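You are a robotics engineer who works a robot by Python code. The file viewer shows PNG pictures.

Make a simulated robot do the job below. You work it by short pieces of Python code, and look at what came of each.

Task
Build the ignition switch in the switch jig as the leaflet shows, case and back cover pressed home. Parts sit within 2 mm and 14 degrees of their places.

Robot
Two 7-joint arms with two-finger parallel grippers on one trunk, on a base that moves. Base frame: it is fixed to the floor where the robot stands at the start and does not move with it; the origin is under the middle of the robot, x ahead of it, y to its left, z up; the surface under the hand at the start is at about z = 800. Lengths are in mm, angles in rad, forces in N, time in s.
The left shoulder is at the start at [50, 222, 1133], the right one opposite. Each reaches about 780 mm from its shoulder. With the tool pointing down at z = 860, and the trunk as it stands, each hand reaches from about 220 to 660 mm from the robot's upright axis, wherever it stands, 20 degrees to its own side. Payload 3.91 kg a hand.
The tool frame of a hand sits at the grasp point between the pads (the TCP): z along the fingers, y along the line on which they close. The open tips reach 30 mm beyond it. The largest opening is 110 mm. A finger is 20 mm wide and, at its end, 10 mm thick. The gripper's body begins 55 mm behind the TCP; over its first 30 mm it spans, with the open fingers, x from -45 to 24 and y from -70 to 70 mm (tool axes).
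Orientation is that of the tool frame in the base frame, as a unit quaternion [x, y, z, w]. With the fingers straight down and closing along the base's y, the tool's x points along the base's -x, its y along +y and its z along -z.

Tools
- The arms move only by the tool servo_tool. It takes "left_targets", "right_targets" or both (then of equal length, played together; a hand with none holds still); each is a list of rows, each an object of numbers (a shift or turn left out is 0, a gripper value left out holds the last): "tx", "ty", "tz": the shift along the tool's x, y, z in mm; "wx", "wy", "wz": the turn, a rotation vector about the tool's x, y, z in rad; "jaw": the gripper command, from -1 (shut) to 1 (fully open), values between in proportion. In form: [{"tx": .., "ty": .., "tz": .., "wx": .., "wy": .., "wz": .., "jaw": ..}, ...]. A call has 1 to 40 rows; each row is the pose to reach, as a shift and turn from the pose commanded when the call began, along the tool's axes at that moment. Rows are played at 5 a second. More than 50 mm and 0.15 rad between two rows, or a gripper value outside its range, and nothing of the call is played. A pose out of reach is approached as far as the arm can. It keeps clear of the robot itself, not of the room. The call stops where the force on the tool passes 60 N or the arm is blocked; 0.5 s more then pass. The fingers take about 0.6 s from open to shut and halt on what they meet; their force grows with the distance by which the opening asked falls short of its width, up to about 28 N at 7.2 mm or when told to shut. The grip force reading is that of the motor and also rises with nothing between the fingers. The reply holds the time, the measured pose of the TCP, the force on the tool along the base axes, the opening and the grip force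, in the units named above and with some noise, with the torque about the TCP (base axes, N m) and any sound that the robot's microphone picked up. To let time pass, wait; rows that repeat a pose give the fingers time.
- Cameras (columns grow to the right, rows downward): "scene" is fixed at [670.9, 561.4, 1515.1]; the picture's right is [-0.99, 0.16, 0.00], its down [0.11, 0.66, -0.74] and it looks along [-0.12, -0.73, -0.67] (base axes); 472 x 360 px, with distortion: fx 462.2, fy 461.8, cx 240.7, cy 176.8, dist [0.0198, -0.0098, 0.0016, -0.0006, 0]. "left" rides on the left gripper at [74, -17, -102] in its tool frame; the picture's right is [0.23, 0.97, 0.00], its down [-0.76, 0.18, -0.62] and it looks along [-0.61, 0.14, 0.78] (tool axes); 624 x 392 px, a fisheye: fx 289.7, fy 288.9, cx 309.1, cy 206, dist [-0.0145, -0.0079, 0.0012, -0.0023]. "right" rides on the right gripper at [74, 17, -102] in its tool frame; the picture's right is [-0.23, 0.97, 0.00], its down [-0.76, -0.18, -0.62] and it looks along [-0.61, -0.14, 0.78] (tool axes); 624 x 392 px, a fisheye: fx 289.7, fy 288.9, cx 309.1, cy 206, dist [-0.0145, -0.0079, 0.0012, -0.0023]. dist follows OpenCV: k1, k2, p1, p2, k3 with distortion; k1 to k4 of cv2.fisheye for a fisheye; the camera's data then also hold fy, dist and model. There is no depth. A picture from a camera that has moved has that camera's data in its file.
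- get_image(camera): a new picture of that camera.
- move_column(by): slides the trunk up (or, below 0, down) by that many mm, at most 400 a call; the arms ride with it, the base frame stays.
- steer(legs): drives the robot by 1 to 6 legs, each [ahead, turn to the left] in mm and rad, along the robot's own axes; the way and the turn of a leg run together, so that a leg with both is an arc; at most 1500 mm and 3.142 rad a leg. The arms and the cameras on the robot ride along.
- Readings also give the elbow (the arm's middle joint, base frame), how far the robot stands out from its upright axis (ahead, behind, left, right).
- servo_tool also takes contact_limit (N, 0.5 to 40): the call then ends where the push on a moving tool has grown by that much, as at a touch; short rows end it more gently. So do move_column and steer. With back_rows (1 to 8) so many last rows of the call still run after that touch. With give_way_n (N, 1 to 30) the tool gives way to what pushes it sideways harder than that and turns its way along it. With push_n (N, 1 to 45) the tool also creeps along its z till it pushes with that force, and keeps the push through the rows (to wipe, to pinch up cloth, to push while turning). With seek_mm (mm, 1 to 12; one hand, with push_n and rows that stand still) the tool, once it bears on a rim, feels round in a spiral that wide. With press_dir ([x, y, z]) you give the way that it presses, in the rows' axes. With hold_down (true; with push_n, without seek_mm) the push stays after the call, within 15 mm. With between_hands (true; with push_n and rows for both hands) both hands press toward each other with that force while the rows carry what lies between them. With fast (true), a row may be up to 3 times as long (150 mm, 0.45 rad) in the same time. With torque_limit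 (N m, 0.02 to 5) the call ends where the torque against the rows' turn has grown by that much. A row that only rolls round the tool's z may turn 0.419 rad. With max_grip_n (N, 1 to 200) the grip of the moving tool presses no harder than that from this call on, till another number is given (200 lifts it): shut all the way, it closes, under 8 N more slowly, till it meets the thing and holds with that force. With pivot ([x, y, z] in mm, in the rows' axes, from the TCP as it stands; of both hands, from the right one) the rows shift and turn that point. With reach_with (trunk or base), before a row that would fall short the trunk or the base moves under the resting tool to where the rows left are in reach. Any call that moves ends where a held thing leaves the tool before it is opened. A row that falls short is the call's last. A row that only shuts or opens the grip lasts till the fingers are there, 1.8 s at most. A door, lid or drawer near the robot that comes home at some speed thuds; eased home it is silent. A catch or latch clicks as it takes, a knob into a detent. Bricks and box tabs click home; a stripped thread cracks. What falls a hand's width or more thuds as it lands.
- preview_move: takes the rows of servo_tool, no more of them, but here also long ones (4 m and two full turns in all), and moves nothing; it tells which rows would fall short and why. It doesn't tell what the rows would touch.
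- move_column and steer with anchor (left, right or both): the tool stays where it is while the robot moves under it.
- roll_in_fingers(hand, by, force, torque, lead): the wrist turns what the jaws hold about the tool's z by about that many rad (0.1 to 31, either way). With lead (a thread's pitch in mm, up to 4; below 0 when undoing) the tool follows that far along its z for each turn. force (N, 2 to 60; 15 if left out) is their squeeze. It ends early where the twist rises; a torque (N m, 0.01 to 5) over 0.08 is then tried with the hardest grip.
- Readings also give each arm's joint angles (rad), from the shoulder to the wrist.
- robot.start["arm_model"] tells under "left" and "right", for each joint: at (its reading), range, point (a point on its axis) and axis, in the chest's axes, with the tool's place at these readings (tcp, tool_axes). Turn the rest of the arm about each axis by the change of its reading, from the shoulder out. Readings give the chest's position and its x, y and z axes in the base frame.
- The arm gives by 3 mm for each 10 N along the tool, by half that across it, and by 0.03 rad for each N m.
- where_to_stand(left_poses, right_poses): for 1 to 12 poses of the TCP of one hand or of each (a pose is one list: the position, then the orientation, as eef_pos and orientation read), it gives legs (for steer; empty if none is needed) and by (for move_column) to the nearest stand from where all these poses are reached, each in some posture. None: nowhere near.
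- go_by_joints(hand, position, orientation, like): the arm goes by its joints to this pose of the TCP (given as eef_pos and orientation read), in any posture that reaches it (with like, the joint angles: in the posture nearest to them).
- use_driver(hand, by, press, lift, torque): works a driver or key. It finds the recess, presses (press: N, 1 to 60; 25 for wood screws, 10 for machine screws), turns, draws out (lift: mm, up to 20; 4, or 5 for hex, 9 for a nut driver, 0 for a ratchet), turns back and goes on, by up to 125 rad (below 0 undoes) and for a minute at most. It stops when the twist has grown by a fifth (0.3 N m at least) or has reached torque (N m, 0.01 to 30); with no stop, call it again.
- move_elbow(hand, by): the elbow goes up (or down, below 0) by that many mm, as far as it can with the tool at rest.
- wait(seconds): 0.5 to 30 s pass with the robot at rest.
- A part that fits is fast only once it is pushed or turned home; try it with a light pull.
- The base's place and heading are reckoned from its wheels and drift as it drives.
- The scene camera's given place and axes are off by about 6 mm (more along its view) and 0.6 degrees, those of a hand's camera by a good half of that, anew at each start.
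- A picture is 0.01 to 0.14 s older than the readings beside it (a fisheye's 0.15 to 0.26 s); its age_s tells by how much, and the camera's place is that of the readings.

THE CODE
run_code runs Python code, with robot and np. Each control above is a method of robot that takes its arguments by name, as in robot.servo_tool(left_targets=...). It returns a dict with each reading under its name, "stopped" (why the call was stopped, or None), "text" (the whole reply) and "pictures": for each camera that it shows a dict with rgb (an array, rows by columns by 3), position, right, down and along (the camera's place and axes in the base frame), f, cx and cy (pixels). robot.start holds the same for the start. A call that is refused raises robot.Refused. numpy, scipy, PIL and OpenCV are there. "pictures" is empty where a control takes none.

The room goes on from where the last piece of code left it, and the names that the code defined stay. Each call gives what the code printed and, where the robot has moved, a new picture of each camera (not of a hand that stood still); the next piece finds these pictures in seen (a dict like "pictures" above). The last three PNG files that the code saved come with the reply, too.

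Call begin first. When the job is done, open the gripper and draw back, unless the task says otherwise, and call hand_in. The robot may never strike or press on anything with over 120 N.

Request:
begin()

```text
The code runs in /workdir/runs/start0.
time: 0.0
left_eef_pos: [385.4, 118.7, 1063.7]
left_orientation: [0.0, 1.0, 0.0, 0.0]
left_wrist_force: [-1.0, -0.8, 0.8]
left_moment: [0.01, 0.0, 0.04]
left_opening: 109.9
left_gripper_force: 0.1
left_joint angles: [1.744, 0.634, -1.363, 1.906, -1.332, 1.812, -1.826]
left_elbow: [299.2, 381.6, 1178.3]
right_eef_pos: [356.0, -189.6, 1108.6]
right_orientation: [0.0, 1.0, 0.0, 0.0]
right_wrist_force: [0.8, -0.5, 0.1]
right_moment: [-0.03, 0.04, 0.02]
right_opening: 110.4
right_gripper_force: 0.1
right_joint angles: [1.705, 0.829, -1.133, 2.0, -1.239, 2.011, -1.874]
right_elbow: [263.7, -427.6, 1171.2]
trunk travel left (down, up): [-375.0, 107.0]
robot x, y, heading: [-2.7, -1.1, 0.001]
stands out: [431.0, 293.0, 446.0, 498.0]
chest position: [-0.2, -0.2, 1132.2]
chest axes: [[1.0, 0.0, 0.0], [0.0, 1.0, 0.0], [0.0, 0.0, 1.0]]
at 0 s; pictures: scene, right, left
```

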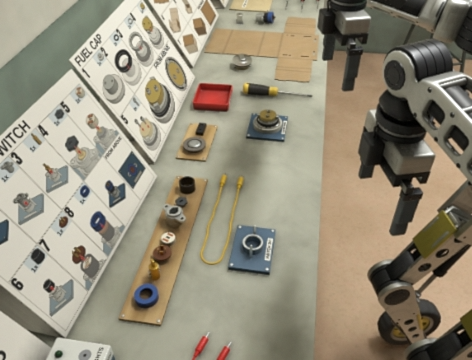

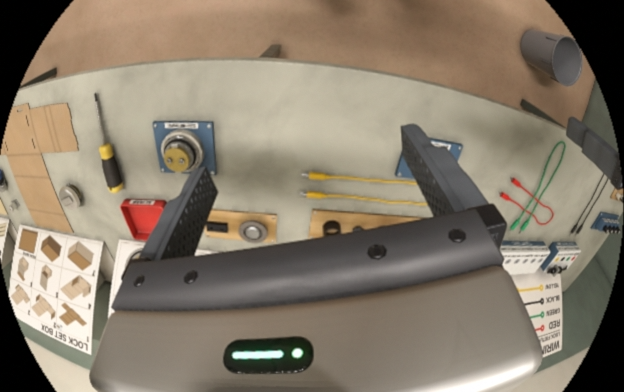

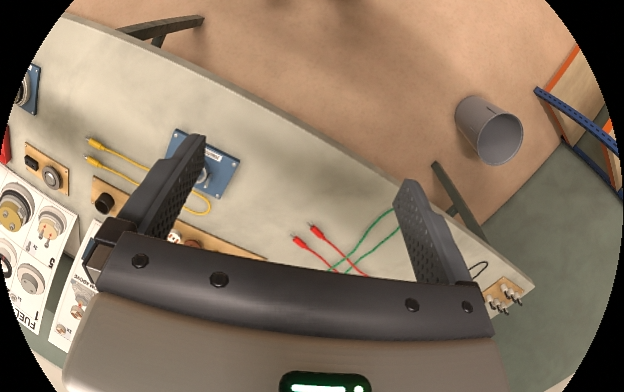

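```python
import numpy as np, cv2
from PIL import Image
print(robot.start.keys())
for k,v in robot.start['pictures'].items():
    print(k,{a:(b if a!='rgb' else b.shape) for a,b in v.items()})
print(robot.start['arm_model'])
im=robot.start['pictures']['scene']['rgb']
Image.fromarray(im).resize((472*3,360*3),Image.LANCZOS).save('s.png')
import os; print(os.listdir('.'))
```

```text
dict_keys(['stopped', 'text', 'time', 'left_eef_pos', 'left_orientation', 'left_wrist_force', 'left_moment', 'left_opening', 'left_gripper_force', 'left_joint angles', 'left_elbow', 'right_eef_pos', 'right_orientation', 'right_wrist_force', 'right_moment', 'right_opening', 'right_gripper_force', 'right_joint angles', 'right_elbow', 'trunk travel left (down, up)', 'robot x, y, heading', 'stands out', 'chest position', 'chest axes', 'pictures', 'arm_model'])
scene {'position': array([ 670.9,  561.4, 1515.1]), 'right': array([-0.9867,  0.1627,  0.    ]), 'down': array([ 0.1091,  0.6619, -0.7416]), 'along': array([-0.1207, -0.7317, -0.6708]), 'f': 462.2, 'cx': 240.7, 'cy': 176.8, 'fy': 461.8, 'dist': array([ 0.0198, -0.0098,  0.0016, -0.0006,  0.    ]), 'model': 'radial', 'age_s': 0.11, 'rgb': (360, 472, 3)}
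right {'position': array([ 282.8, -170.8, 1211.2]), 'right': array([0.2273, 0.9738, 0.0013]), 'down': array([ 0.761 , -0.1785,  0.6238]), 'along': array([ 0.6077, -0.1408, -0.7816]), 'f': 289.7, 'cx': 309.1, 'cy': 206.0, 'fy': 288.9, 'dist': array([-0.0145, -0.0079,  0.0012, -0.0023]), 'model': 'fisheye', 'age_s': 0.256, 'rgb': (392, 624, 3)}
left {'position': array([ 311.7,  101.6, 1164.5]), 'right': array([-0.2273,  0.9738, -0.0016]), 'down': array([0.7611, 0.1788, 0.6234]), 'along': array([ 0.6074,  0.1406, -0.7819]), 'f': 289.7, 'cx': 309.1, 'cy': 206.0, 'fy': 288.9, 'dist': array([-0.0145, -0.0079,  0.0012, -0.0023]), 'model': 'fisheye', 'age_s': 0.231, 'rgb': (392, 624, 3)}
{'left': {'at': [1.74358, 0.63355, -1.36397, 1.90607, -1.33169, 1.81218, -1.82492], 'range': [[-1.15192, 2.96706], [-0.40143, 2.56563], [-2.56563, 2.56563], [0.03491, 2.51327], [-2.86234, 2.86234], [-2.00713, 2.00713], [-3.00197, 3.00197]], 'point': [[50.0, 157.8, 0.0], [50.0, 222.2, 0.0], [120.9, 275.1, 12.4], [297.0, 382.7, 47.3], [338.0, 302.0, 73.9], [385.9, 118.0, 120.9], [385.9, 118.0, 65.9]], 'axis': [[0.0, -1.0, 0.0], [-0.1719, 0.0, 0.9851], [-0.7939, -0.592, -0.1385], [0.288, -0.1655, -0.9432], [-0.2445, 0.9396, -0.2395], [0.9678, 0.2518, 0.0001], [-0.0003, 0.0004, 1.0]], 'slides': [False, False, False, False, False, False, False], 'tcp': [386.0, 118.0, -69.1], 'tool_axes': [[-1.0, -0.0005, -0.0003], [-0.0005, 1.0, -0.0004], [0.0003, -0.0004, -1.0]]}, 'right': {'at': [1.70554, 0.82851, -1.13272, 2.00032, -1.23901, 2.00992, -1.87466], 'range': [[-1.15192, 2.96706], [-0.40143, 2.56563], [-2.56563, 2.56563], [0.03491, 2.51327], [-2.86234, 2.86234], [-2.00713, 2.00713], [-3.00197, 3.00197]], 'point': [[50.0, -157.8, 0.0], [50.0, -222.2, 0.0], [109.8, -288.0, 8.1], [261.4, -429.3, 37.2], [303.6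, -358.0, 82.4], [356.5, -189.0, 165.8], [356.6, -188.9, 110.8]], 'axis': [[0.0, -1.0, 0.0], [0.1343, 0.0, -0.9909], [0.6698, -0.737, 0.0908], [-0.4314, -0.2868, 0.8554], [0.2705, 0.8634, 0.4259], [-0.9542, 0.2991, -0.0002], [0.0004, 0.0007, -1.0]], 'slides': [False, False, False, False, False, False, False], 'tcp': [356.6, -188.8, -24.2], 'tool_axes': [[-1.0, -0.0002, -0.0004], [-0.0002, 1.0, 0.0007], [0.0004, 0.0007, -1.0]]}}
['now.json', '.link', '.new', '.mark', 's.png', '.shown', 'printed.txt', 'pics']
at 0 s; pictures: s.png
```

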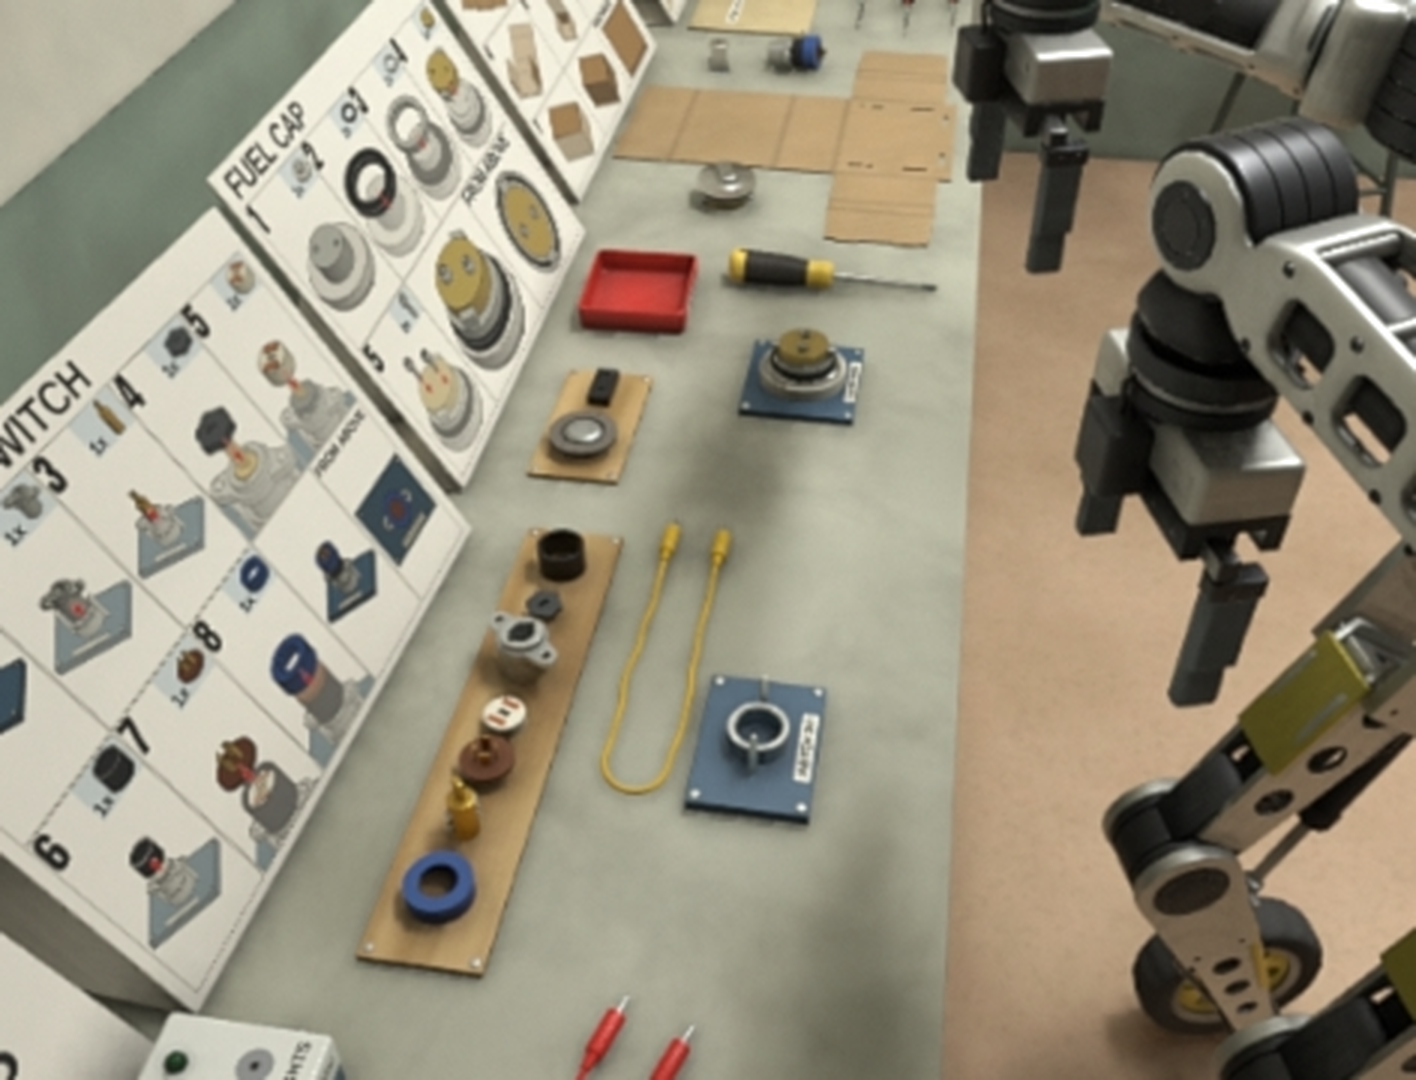

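```python
from scipy.spatial.transform import Rotation as R
import time
np.set_printoptions(precision=2, suppress=True, linewidth=150)
def Kof(p): return np.array([[p['f'],0,p['cx']],[0,p['fy'],p['cy']],[0,0,1.]])
def Rc(p): return np.array([p['right'],p['down'],p['along']],float)  # base->cam
def rays(p,uv):
    uv=np.array(uv,float).reshape(-1,1,2)
    if p['model']=='fisheye':
        n=cv2.fisheye.undistortPoints(uv,Kof(p),np.array(p['dist'],float).reshape(4,1))
    else:
        n=cv2.undistortPoints(uv,Kof(p),np.array(p['dist'],float))
    n=n.reshape(-1,2)
    d=np.c_[n,np.ones(len(n))]@Rc(p)
    return d/np.linalg.norm(d,axis=1)[:,None]
def onz(p,uv,z):
    d=rays(p,uv); o=np.array(p['position'])
    return o+d*((z-o[2])/d[:,2])[:,None]
def proj(p,P):
    P=np.array(P,float).reshape(-1,3)
    c=(P-np.array(p['position']))@Rc(p).T
    if p['model']=='fisheye':
        r=np.hypot(c[:,0],c[:,1]); th=np.arctan2(r,c[:,2]); k=p['dist']
        td=th*(1+k[0]*th**2+k[1]*th**4+k[2]*th**6+k[3]*th**8)
        s=td/np.maximum(r,1e-9)
        return np.c_[p['f']*c[:,0]*s+p['cx'],p['fy']*c[:,1]*s+p['cy']]
    else:
        uv,_=cv2.projectPoints(c,np.zeros(3),np.zeros(3),Kof(p),np.array(p['dist'],float))
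        return uv.reshape(-1,2)
S=robot.start['pictures']['scene']
for n,uv,z in [('jig',(757/3,727/3),825),('case',(561/3,545/3),825),('hexa',(544/3,603/3),812),('hous',(521/3,632/3),840),('white',(504/3,713/3),812),('brown',(485/3,762/3),812),('brass',(463/3,825/3),810),('blue',(438/3,880/3),820),('leafL',(195/3,1005/3),800),('leafR',(470/3,525/3),800),('edge',(960/3,700/3),800)]:
    print(n,onz(S,[uv],z))
```

```text
jig [[555.23  -2.27 825.  ]]
case [[ 665.84 -194.84  825.  ]]
hexa [[ 682.44 -149.95  812.  ]]
hous [[699.06 -96.66 840.  ]]
white [[715.38 -51.86 812.  ]]
brown [[729.2  -13.02 812.  ]]
brass [[744.4  32.  810. ]]
blue [[758.65  76.1  820.  ]]
leafL [[894.87 121.33 800.  ]]
leafR [[ 733.1  -256.48  800.  ]]
edge [[411.22 -23.6  800.  ]]
at 0 s; pictures: none, as the robot has not moved
```

```python
E=onz(S,[(979/3,170/3),(968/3,500/3),(957/3,750/3),(943/3,1060/3)],800); print(E)
d=E[-1]-E[0]; print(np.degrees(np.arctan2(d[1],d[0]))-90)
B=onz(S,[(358/3,960/3),(484/3,972/3),(625/3,537/3),(530/3,529/3)],805); print(B)
for a,b in [(0,3),(1,2)]:
    d=B[a]-B[b]; print(np.degrees(np.arctan2(d[1],d[0]))-90,np.linalg.norm(d))
J=onz(S,[(684/3,808/3),(808/3,819/3),(827/3,684/3),(714/3,675/3)],806); print(J)
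for a,b in [(0,3),(1,2)]:
    d=J[a]-J[b]; print(np.degrees(np.arctan2(d[1],d[0]))-90,np.linalg.norm(d))
poses=[[x,y,z,0,1,0,0] for x,y,z in [(555,-2,830),(666,-195,820),(759,76,820),(759,76,950)]]
print(robot.where_to_stand(left_poses=poses))
print(robot.where_to_stand(right_poses=poses))
```

```text
[[ 174.46 -745.91  800.  ]
 [ 345.26 -222.44  800.  ]
 [ 425.55   17.5   800.  ]
 [ 493.92  220.67  800.  ]]
-18.2889585517177
[[ 805.76  111.45  805.  ]
 [ 735.68  130.85  805.  ]
 [ 617.09 -217.8   805.  ]
 [ 687.64 -238.66  805.  ]]
-18.643065030485047 369.50042041676664
-18.78615597082728 368.2623751085656
[[608.72  38.73 806.  ]
 [534.17  59.44 806.  ]
 [498.34 -47.05 806.  ]
 [572.74 -67.58 806.  ]]
-18.697755238387103 112.23585869835951
-18.594090871264413 112.35486969323928
{'stopped': None, 'text': 'legs: [[0.0, -0.464], [167.7, 0.0], [0.0, -0.059]]\nby: -100.0', 'legs': [[0.0, -0.464], [167.7, 0.0], [0.0, -0.059]], 'by': -100.0, 'pictures': {}}
{'stopped': None, 'text': 'legs: [[0.0, 0.644], [375.0, 0.0], [0.0, -0.644]]\nby: 0.0', 'legs': [[0.0, 0.644], [375.0, 0.0], [0.0, -0.644]], 'by': 0.0, 'pictures': {}}
at 0 s; pictures: scene
```

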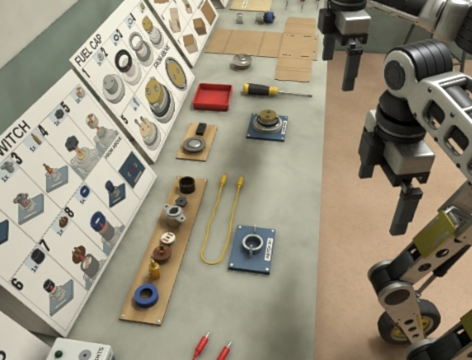

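```python
P=robot.start['pictures']
print(onz(P['right'],[(272,48),(262,56),(280,55),(30,78),(58,70),(522,102),(570,125)],20))
print(onz(P['left'],[(203,20),(120,30),(160,45),(435,163),(455,210)],20))
Image.fromarray(P['left']['rgb']).resize((624*2,392*2),Image.LANCZOS).save('l.png')
Image.fromarray(P['right']['rgb']).resize((624*2,392*2),Image.LANCZOS).save('r.png')
```

```text
[[  390.42  -345.76    20.  ]
 [  412.17  -393.84    20.  ]
 [  428.07  -322.56    20.  ]
 [  -95.61 -1752.58    20.  ]
 [    7.88 -1467.76    20.  ]
 [  795.44   822.64    20.  ]
 [  959.4   1278.57    20.  ]]
[[ 398.28 -300.34   20.  ]
 [ 444.63 -700.79   20.  ]
 [ 514.77 -481.85   20.  ]
 [ 801.84  839.6    20.  ]
 [1041.5  1111.95   20.  ]]
at 0 s; pictures: l.png, r.png
```

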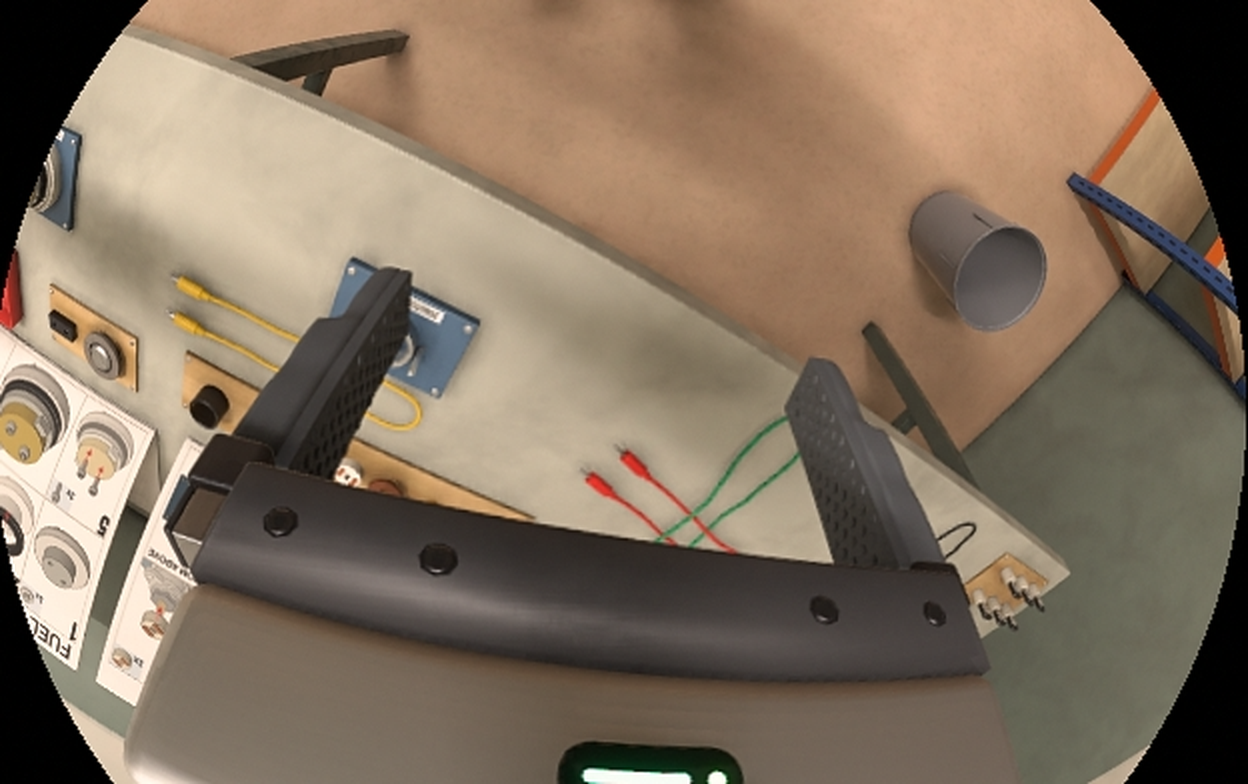

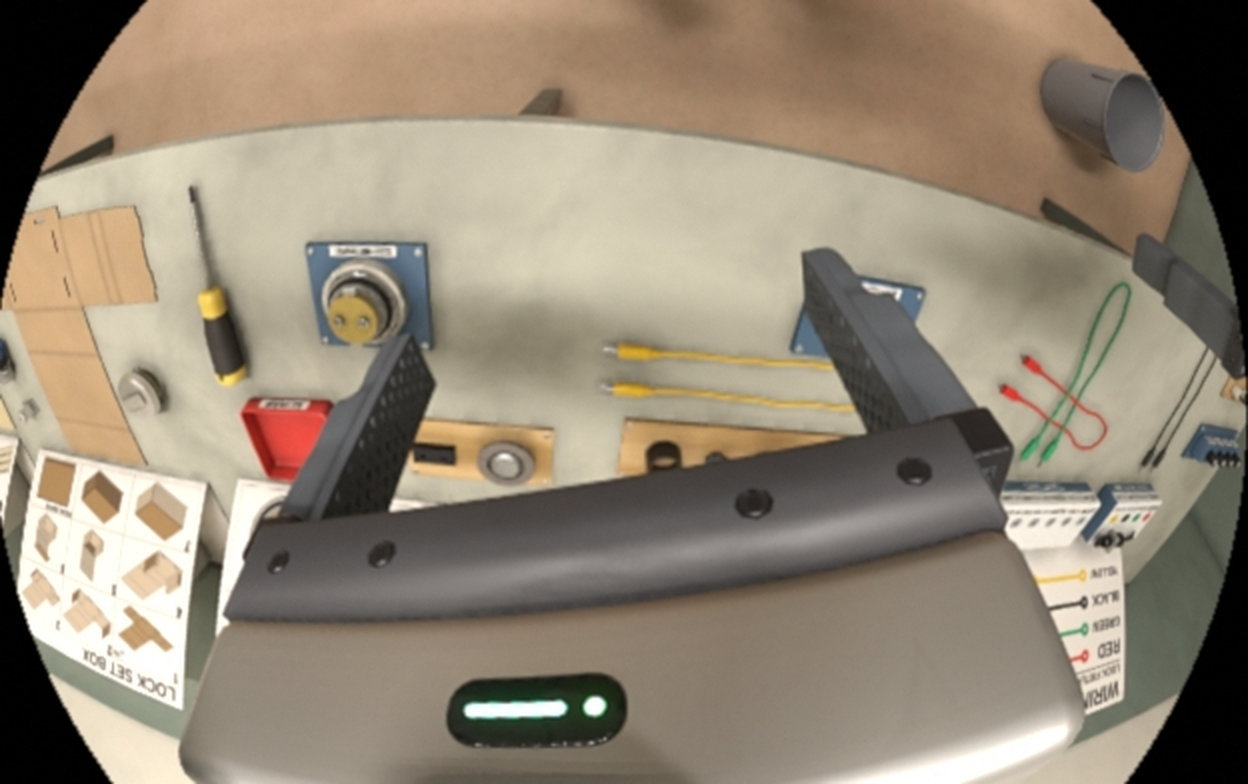

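```python
r=robot.steer(legs=[[150,0],[0,-0.325]])
print(r['text'])
```

```text
time: 2.7
left_eef_pos: [549.2, -13.9, 1063.1]
left_orientation: [0.164, 0.986, 0.0, 0.0]
left_wrist_force: [0.5, -0.3, -0.2]
left_moment: [-0.01, 0.01, -0.03]
left_opening: 109.9
left_gripper_force: 0.1
left_joint angles: [1.744, 0.634, -1.363, 1.908, -1.332, 1.812, -1.824]
left_elbow: [551.2, 268.1, 1177.4]
right_eef_pos: [425.2, -293.4, 1108.9]
right_orientation: [0.164, 0.986, 0.0, 0.0]
right_wrist_force: [-0.7, 0.1, -0.6]
right_moment: [0.03, 0.02, 0.02]
right_opening: 110.4
right_gripper_force: 0.0
right_joint angles: [1.705, 0.827, -1.133, 1.998, -1.241, 2.011, -1.874]
right_elbow: [256.2, -492.8, 1169.8]
trunk travel left (down, up): [-375.0, 107.0]
robot x, y, heading: [150.5, 1.2, -0.328]
stands out: [431.0, 293.0, 446.0, 497.0]
chest position: [148.0, 1.0, 1132.5]
chest axes: [[0.9463, -0.3234, 0.0], [0.3234, 0.9463, 0.0002], [-0.0001, -0.0001, 1.0]]
at 3 s; pictures: scene, right, left
```

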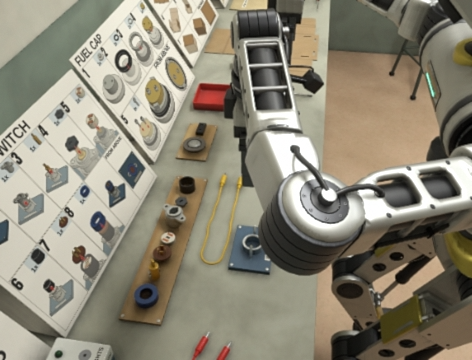

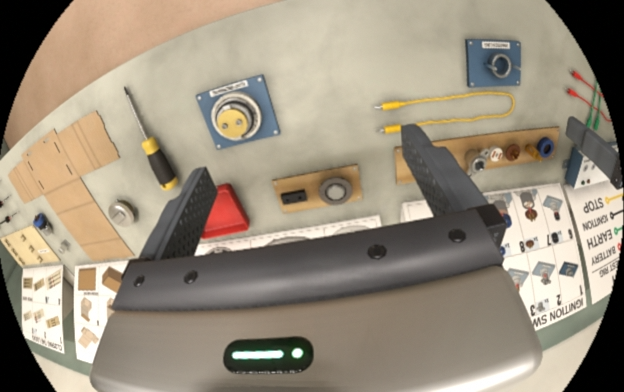

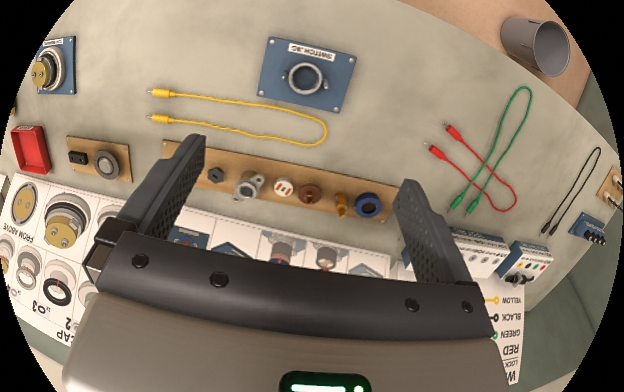

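```python
TH=-0.325
RW=R.from_euler('z',TH)
def W2B(p): return RW.apply(np.array(p,float))
def B2W(p): return RW.inv().apply(np.array(p,float))
DOWN=R.from_quat([0,1,0,0])
def ori(yaw=0,pitch=0,roll=0):
    # yaw about z (deg, rel. to bench), pitch: fingers tilt forward (deg), roll: about u
    return RW*R.from_euler('z',yaw,degrees=True)*R.from_euler('x',roll,degrees=True)*R.from_euler('y',-pitch,degrees=True)*DOWN
last=r
def upd(r):
    global last
    if 'left_eef_pos' in r: last=r
    return r
def pose(h='left'):
    return np.array(last[h+'_eef_pos'],float),R.from_quat(last[h+'_orientation'])
def rows_to(p,Rt,h='left',step=30,astep=0.12,jaw=None,hold=0,frm=None):
    p0,R0=frm if frm is not None else pose(h)
    d=R0.inv().apply(np.array(p)-p0); w=(R0.inv()*Rt).as_rotvec()
    n=int(max(1,np.ceil(np.linalg.norm(d)/step),np.ceil(np.linalg.norm(w)/astep)))
    rows=[]
    for i in list(range(1,n+1))+[n]*hold:
        s=i/n
        row=dict(tx=float(d[0]*s),ty=float(d[1]*s),tz=float(d[2]*s),wx=float(w[0]*s),wy=float(w[1]*s),wz=float(w[2]*s))
        if jaw is not None: row['jaw']=float(jaw)
        rows.append(row)
    return rows
def status(h='left'):
    p,Q=pose(h)
    e=(RW.inv()*Q*DOWN.inv()).as_euler('ZXY',degrees=True)
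    print(h,'W',B2W(p),'yaw/roll/pitch',np.array([e[0],e[1],-e[2]]),'F',B2W(last[h+'_wrist_force']),'M',B2W(last[h+'_moment']),'open',last[h+'_opening'],'grip',last[h+'_gripper_force'],'stop:',last['stopped'],'t',last['time'])
def go(pw,Rt=None,h='left',step=30,astep=0.12,jaw=None,hold=0,show=True,**kw):
    if Rt is None: Rt=pose(h)[1]
    rows=rows_to(W2B(pw),Rt,h,step,astep,jaw,hold)
    r=upd(robot.servo_tool(**{h+'_targets':rows},**kw))
    if show: status(h)
    return r
def prev(pw,Rt,h='left'):
    rows=rows_to(W2B(pw),Rt,h,100,0.4)
    print(robot.preview_move(**{h+'_targets':rows})['text'])
def snap(c='left'):
    r=robot.get_image(camera=c)
    return r['pictures'][c]
def save(p,name,box=None,s=2,rot=False):
    im=Image.fromarray(p['rgb'])
    if box is not None: im=im.crop(box)
    im=im.resize((int(im.width*s),int(im.height*s)),Image.LANCZOS)
    if rot: im=im.rotate(180)
    im.save(name)
status()
prev([650,215,1020],ori(0,35))
```

```text
left W [ 524.89  162.19 1063.1 ] yaw/roll/pitch [-0.27  0.   -0.  ] F [ 0.57 -0.12 -0.2 ] M [-0.01  0.01 -0.03] open 109.9 grip 0.1 stop: None t 2.7
every row is in reach
at 3 s; pictures: scene
```

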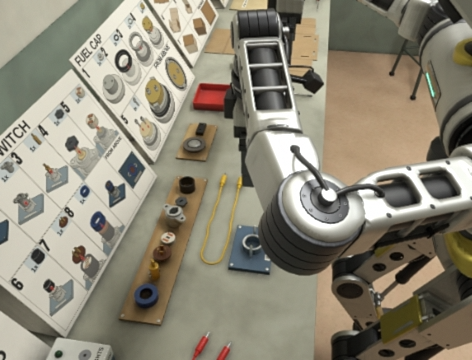

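```python
r=go([690,200,1030],ori(-10,40),hold=2)
p=snap(); save(p,'l.png',s=2.5,rot=True)
```

```text
left W [ 691.54  200.93 1030.7 ] yaw/roll/pitch [-10.04   0.18  39.93] F [-0.06  0.19 -1.1 ] M [0.01 0.   0.  ] open 109.9 grip 0.0 stop: None t 4.5
at 4 s; pictures: scene, left, l.png
```

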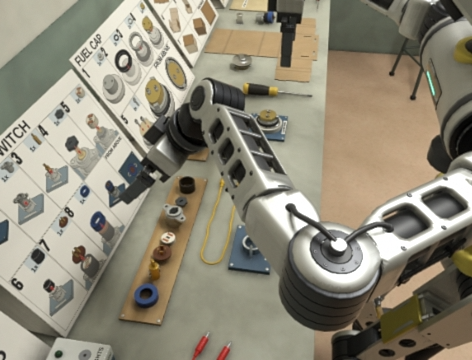

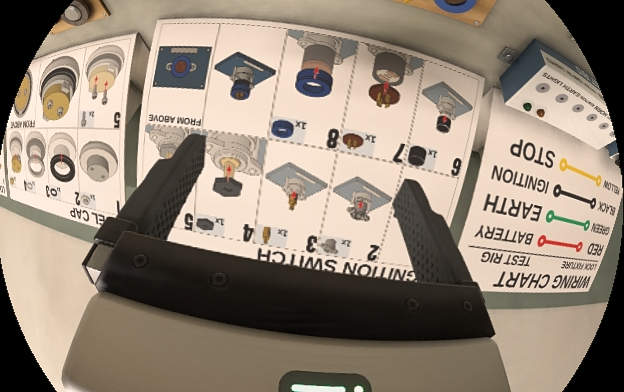

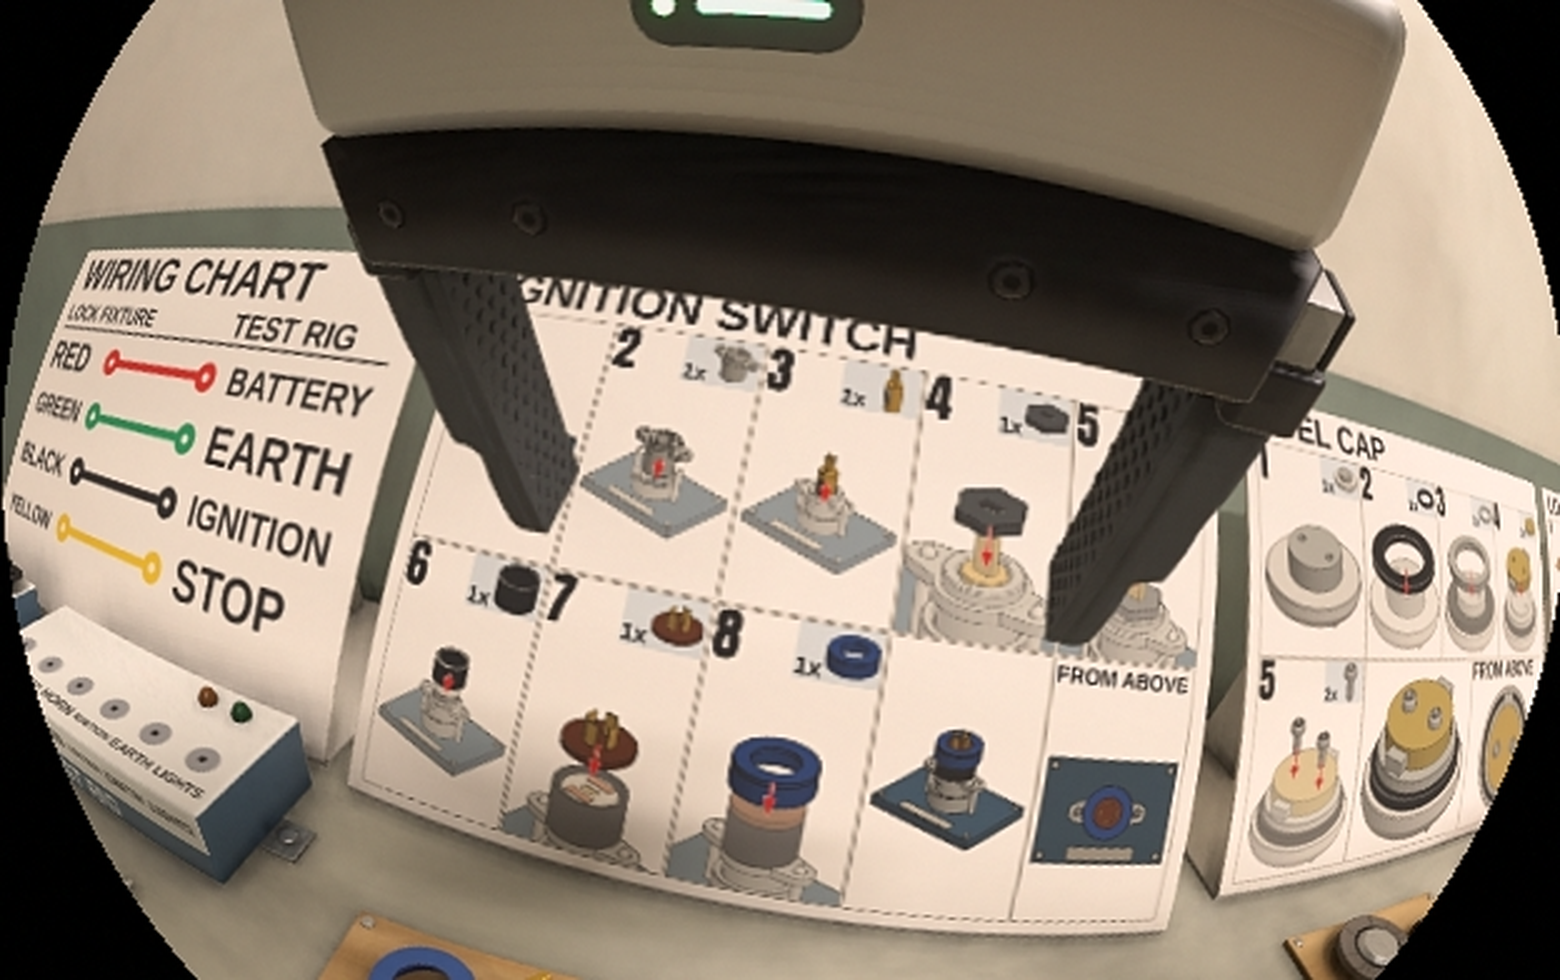

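```python
def tri(obs):
    A=np.zeros((3,3)); b=np.zeros(3)
    L=[]
    for p,uv in obs:
        d=rays(p,[uv])[0]; o=np.array(p['position']); M=np.eye(3)-np.outer(d,d); A+=M; b+=M@o; L.append((M,o))
    x=np.linalg.solve(A,b)
    return x,[float(np.linalg.norm(M@(x-o))) for M,o in L]
pL1=p
f=lambda x,y:(624-x/2.5,392-y/2.5)
for a,b in [(f(350,788),(195/3,1005/3)),(f(1168,932),(470/3,525/3)),(f(1107,810),(397/3,510/3)),(f(775,765),(294/3,660/3)),(f(990,510),(215/3,428/3)),(f(893,392),(108/3,415/3)),(f(735,362),(22/3,500/3)),(f(518,588),(112/3,768/3)),(f(1048,415),(178/3,343/3))]:
    x,e=tri([(pL1,a),(S,b)]); print(B2W(x),e)
```

```text
[814.89 398.01 801.73] [6.167274042773579, 6.16727404277351]
[783.8  -26.06 792.78] [6.740768224300381, 6.740768224300445]
[811.24  33.1  859.15] [9.118810327755048, 9.118810327755128]
[828.84 188.23 861.72] [8.744330519527454, 8.744330519527391]
[885.28 104.63 978.47] [8.062046007379372, 8.062046007379301]
[ 917.29  154.92 1022.86] [8.111187562711322, 8.111187562711216]
[ 926.83  234.18 1024.44] [8.994556419999915, 8.994556419999698]
[870.12 320.41 909.42] [8.950316801866213, 8.950316801866217]
[ 907.71   78.48 1024.5 ] [9.655033159477723, 9.655033159477732]
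at 4 s; pictures: none, as the robot has not moved
```

```python
nL=np.array([-1,0.085,0.545]); nL/=np.linalg.norm(nL)
def leaf(v,z): return np.array([799+0.085*(v-200)+0.545*(z-800),v,z])
CAM={'left':np.array([74,-17,-102.]),'right':np.array([74,17,-102.])}
def leafpose(v,z,pitch=45,look=62,clear=40):
    Rt=ori(-5,pitch); Rw=RW.inv()*Rt
    d=R.from_euler('z',-5,degrees=True).apply([np.sin(np.radians(look)),0,-np.cos(np.radians(look))])
    for D in range(120,300,2):
        c=leaf(v,z)-D*d
        t=c-Rw.apply(CAM['left'])
        pts=t+Rw.apply([[x,y,30] for x in(-10,10) for y in (-65,65)])
        if ((pts-leaf(200,900))@nL).min()>clear: break
    return t,Rt,D,c
def rect_leaf(p,v0,z0,w=200,h=160,s=6):
    ev=np.array([-0.085,-1,0]); ev/=np.linalg.norm(ev); eu=np.cross(nL,ev); 
    if eu[2]<0: eu=-eu
    a,b=np.meshgrid(np.arange(-w/2,w/2,1/s),np.arange(h/2,-h/2,-1/s))
    P=leaf(v0,z0)+a[...,None]*ev+b[...,None]*eu
    uv=proj(p,W2B(P.reshape(-1,3))).reshape(a.shape+(2,)).astype(np.float32)
    return cv2.remap(p['rgb'],uv[...,0],uv[...,1],cv2.INTER_LANCZOS4)
LP={}
for i,(v,z) in enumerate([(300,985),(190,985),(70,985)]):
    t,Rt,D,c=leafpose(v,z,pitch=45,look=68)
    print(t,D,c)
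    go(t,Rt,hold=2,contact_limit=None) if False else go(t,Rt,hold=3)
    p=snap(); LP[(v,z)]=p
    Image.fromarray(rect_leaf(p,v,z,220,170,6)).save(f'u{i}.png')
```

```text
[ 856.44  321.6  1037.13] 192 [ 730.98  315.52 1056.92]
left W [ 855.52  322.14 1036.6 ] yaw/roll/pitch [-4.88 -0.   45.06] F [0.12 0.57 0.7 ] M [ 0.   -0.01  0.  ] open 109.9 grip 0.0 stop: None t 6.5
[ 847.09  211.6  1037.13] 192 [ 721.63  205.52 1056.92]
left W [ 847.    209.63 1037.3 ] yaw/roll/pitch [-4.97  0.06 45.15] F [ 0.03 -0.09 -0.3 ] M [-0.02 -0.02 -0.02] open 109.9 grip 0.1 stop: None t 8.0
[ 836.89   91.6  1037.13] 192 [ 711.43   85.52 1056.92]
left W [ 837.3    92.81 1038.1 ] yaw/roll/pitch [-4.97  0.06 45.15] F [-0.57  0.76 -0.4 ] M [-0.   -0.02  0.03] open 109.9 grip 0.1 stop: None t 9.5
at 10 s; pictures: scene, left, u0.png, u1.png, u2.png
```

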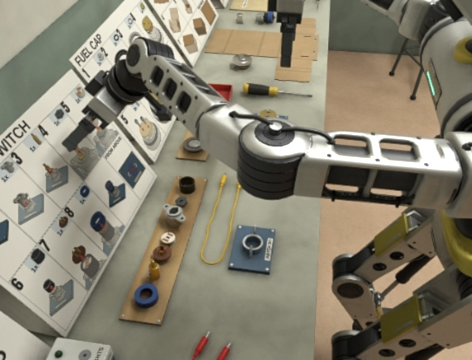

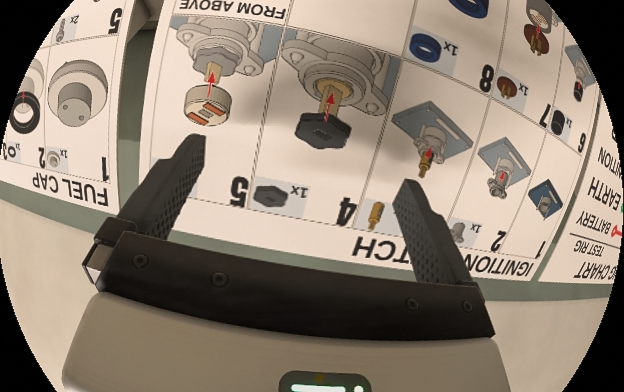

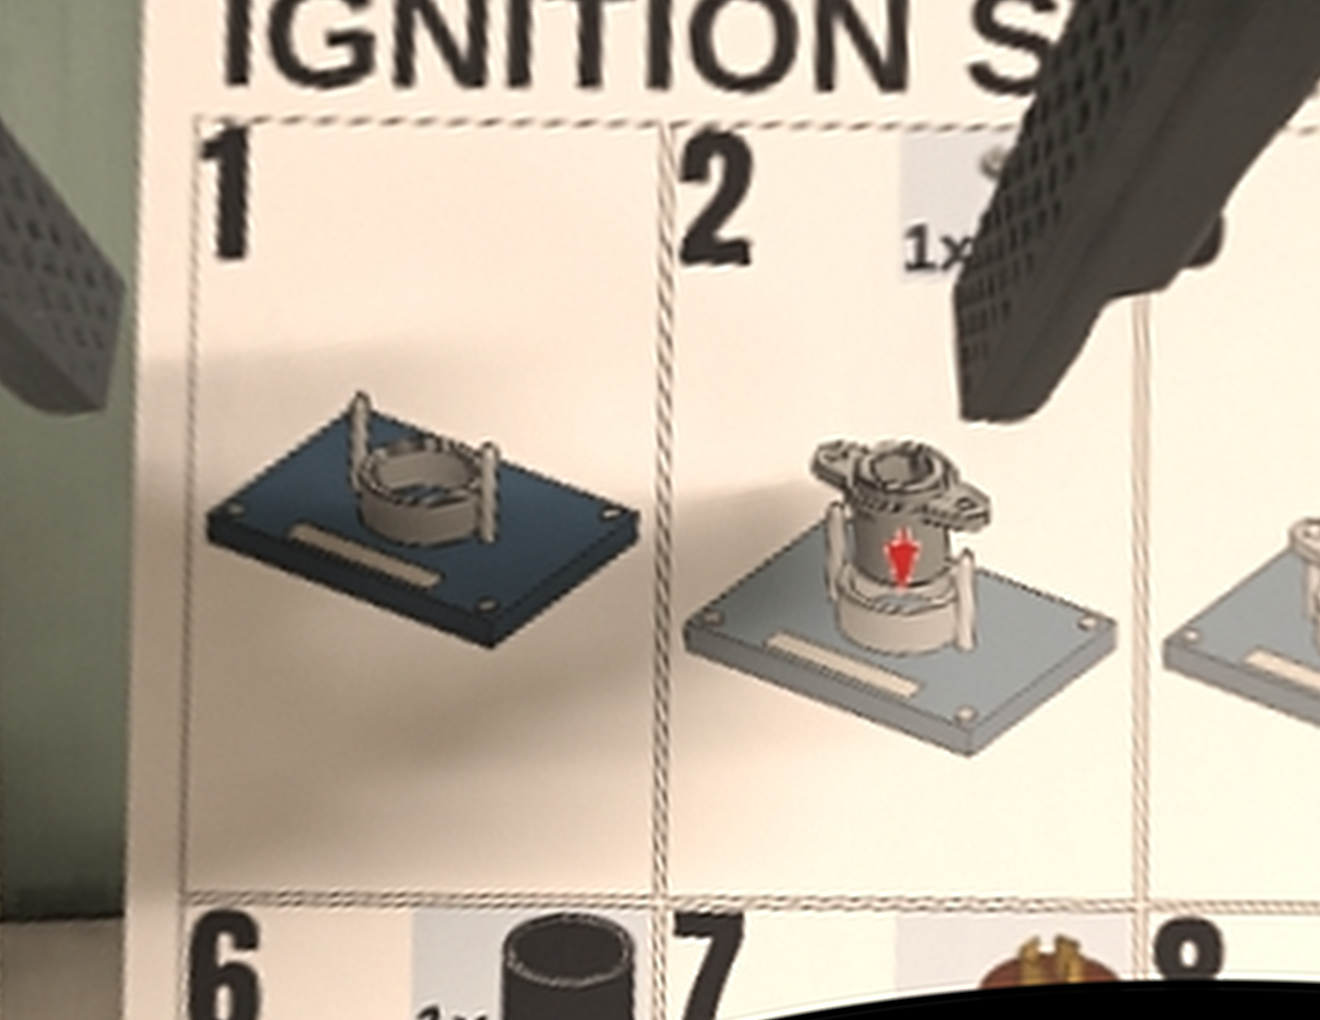

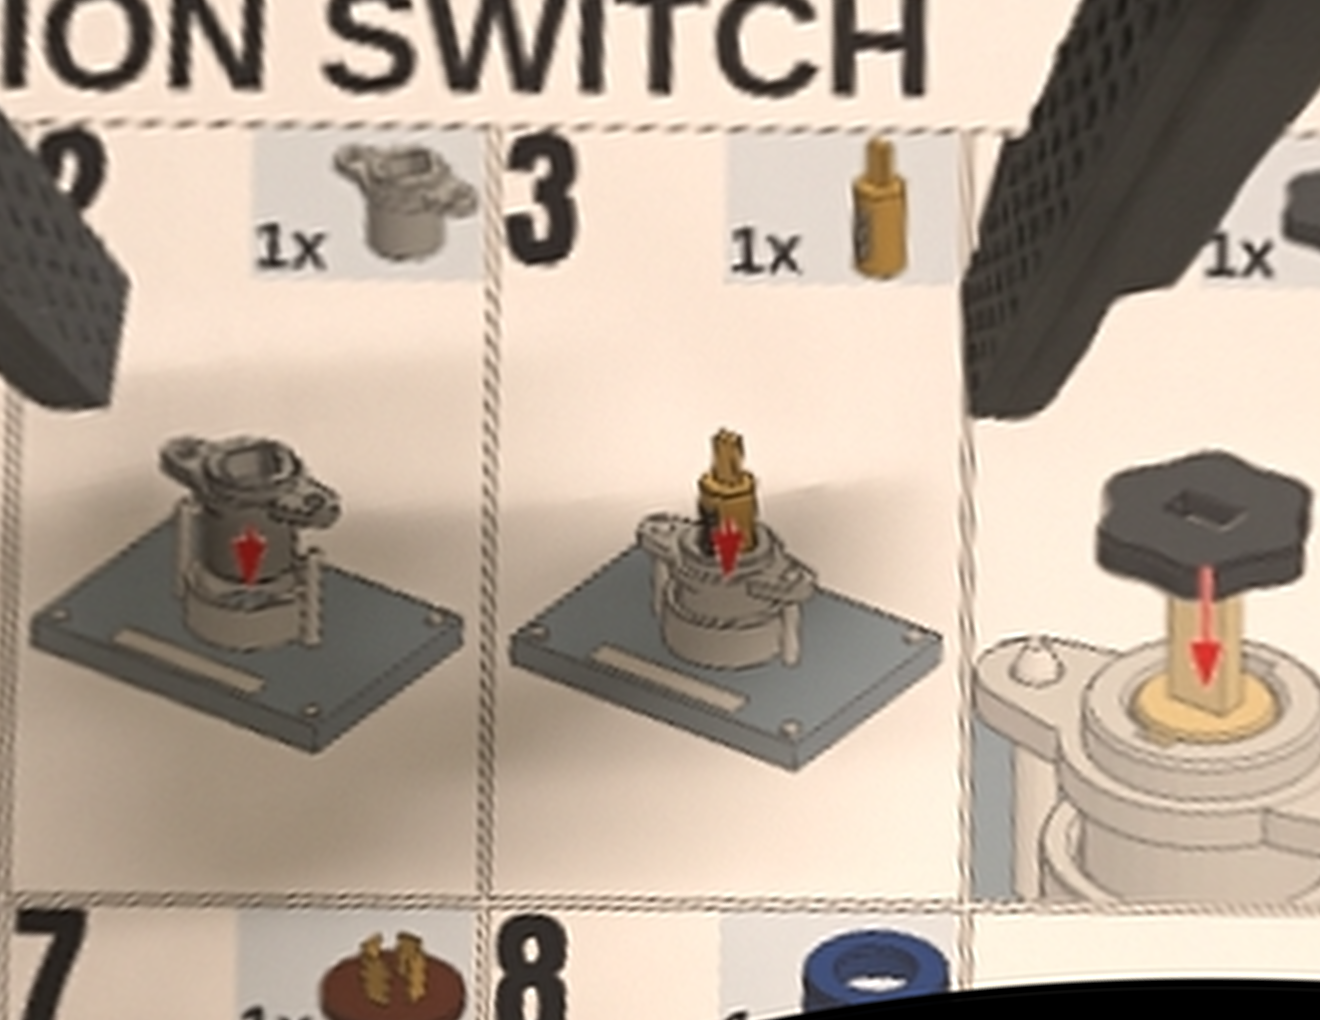

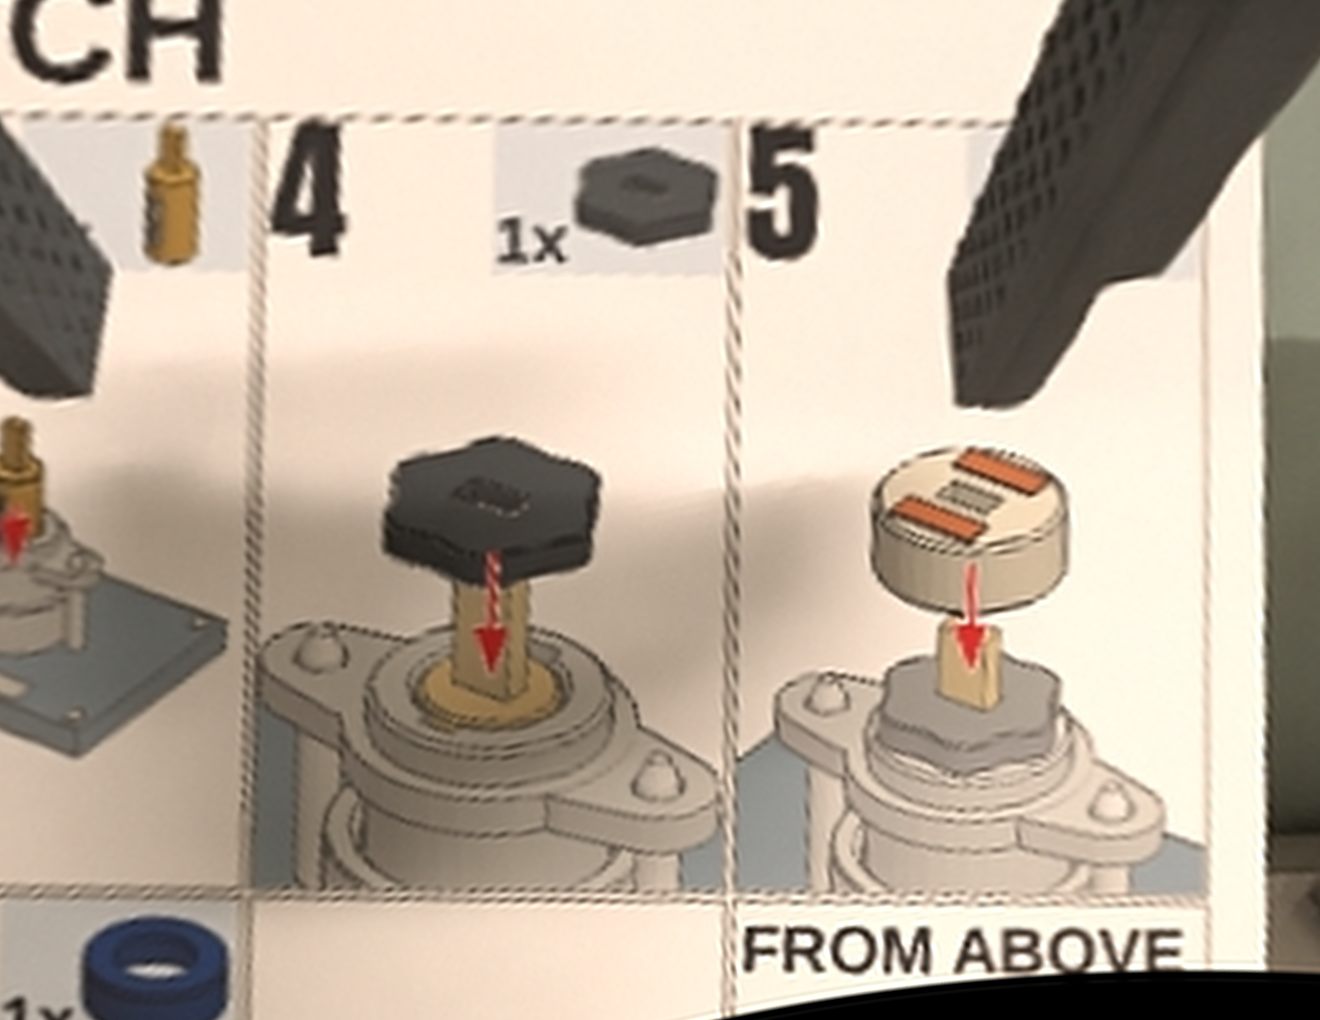

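```python
for i,(v,z) in enumerate([(70,865),(190,865),(300,865)]):
    t,Rt,D,c=leafpose(v,z,pitch=42,look=60,clear=35)
    print(t,D,c)
    go(t,Rt,hold=3)
    p=snap(); LP[(v,z)]=p
    Image.fromarray(rect_leaf(p,v,z,220,170,6)).save(f'u{i}.png')
```

```text
[785.44  90.38 932.71] 188 [661.18  84.19 959.  ]
left W [785.02  92.61 932.1 ] yaw/roll/pitch [-5.37 -0.37 41.77] F [ 0.29 -0.54  0.1 ] M [ 0.01 -0.01  0.  ] open 109.9 grip 0.1 stop: None t 11.0
[795.64 210.38 932.71] 188 [671.38 204.19 959.  ]
left W [795.81 209.37 935.7 ] yaw/roll/pitch [-4.94  0.12 41.88] F [ 0.89 -0.76  0.1 ] M [-0.01 -0.01  0.  ] open 109.9 grip 0.0 stop: None t 12.5
[804.99 320.38 932.71] 188 [680.73 314.19 959.  ]
left W [803.55 318.87 931.5 ] yaw/roll/pitch [-4.94  0.12 41.88] F [ 0.88  0.51 -0.3 ] M [ 0.01 -0.03  0.  ] open 109.9 grip 0.0 stop: None t 14.0
at 14 s; pictures: scene, left, u0.png, u1.png, u2.png
```

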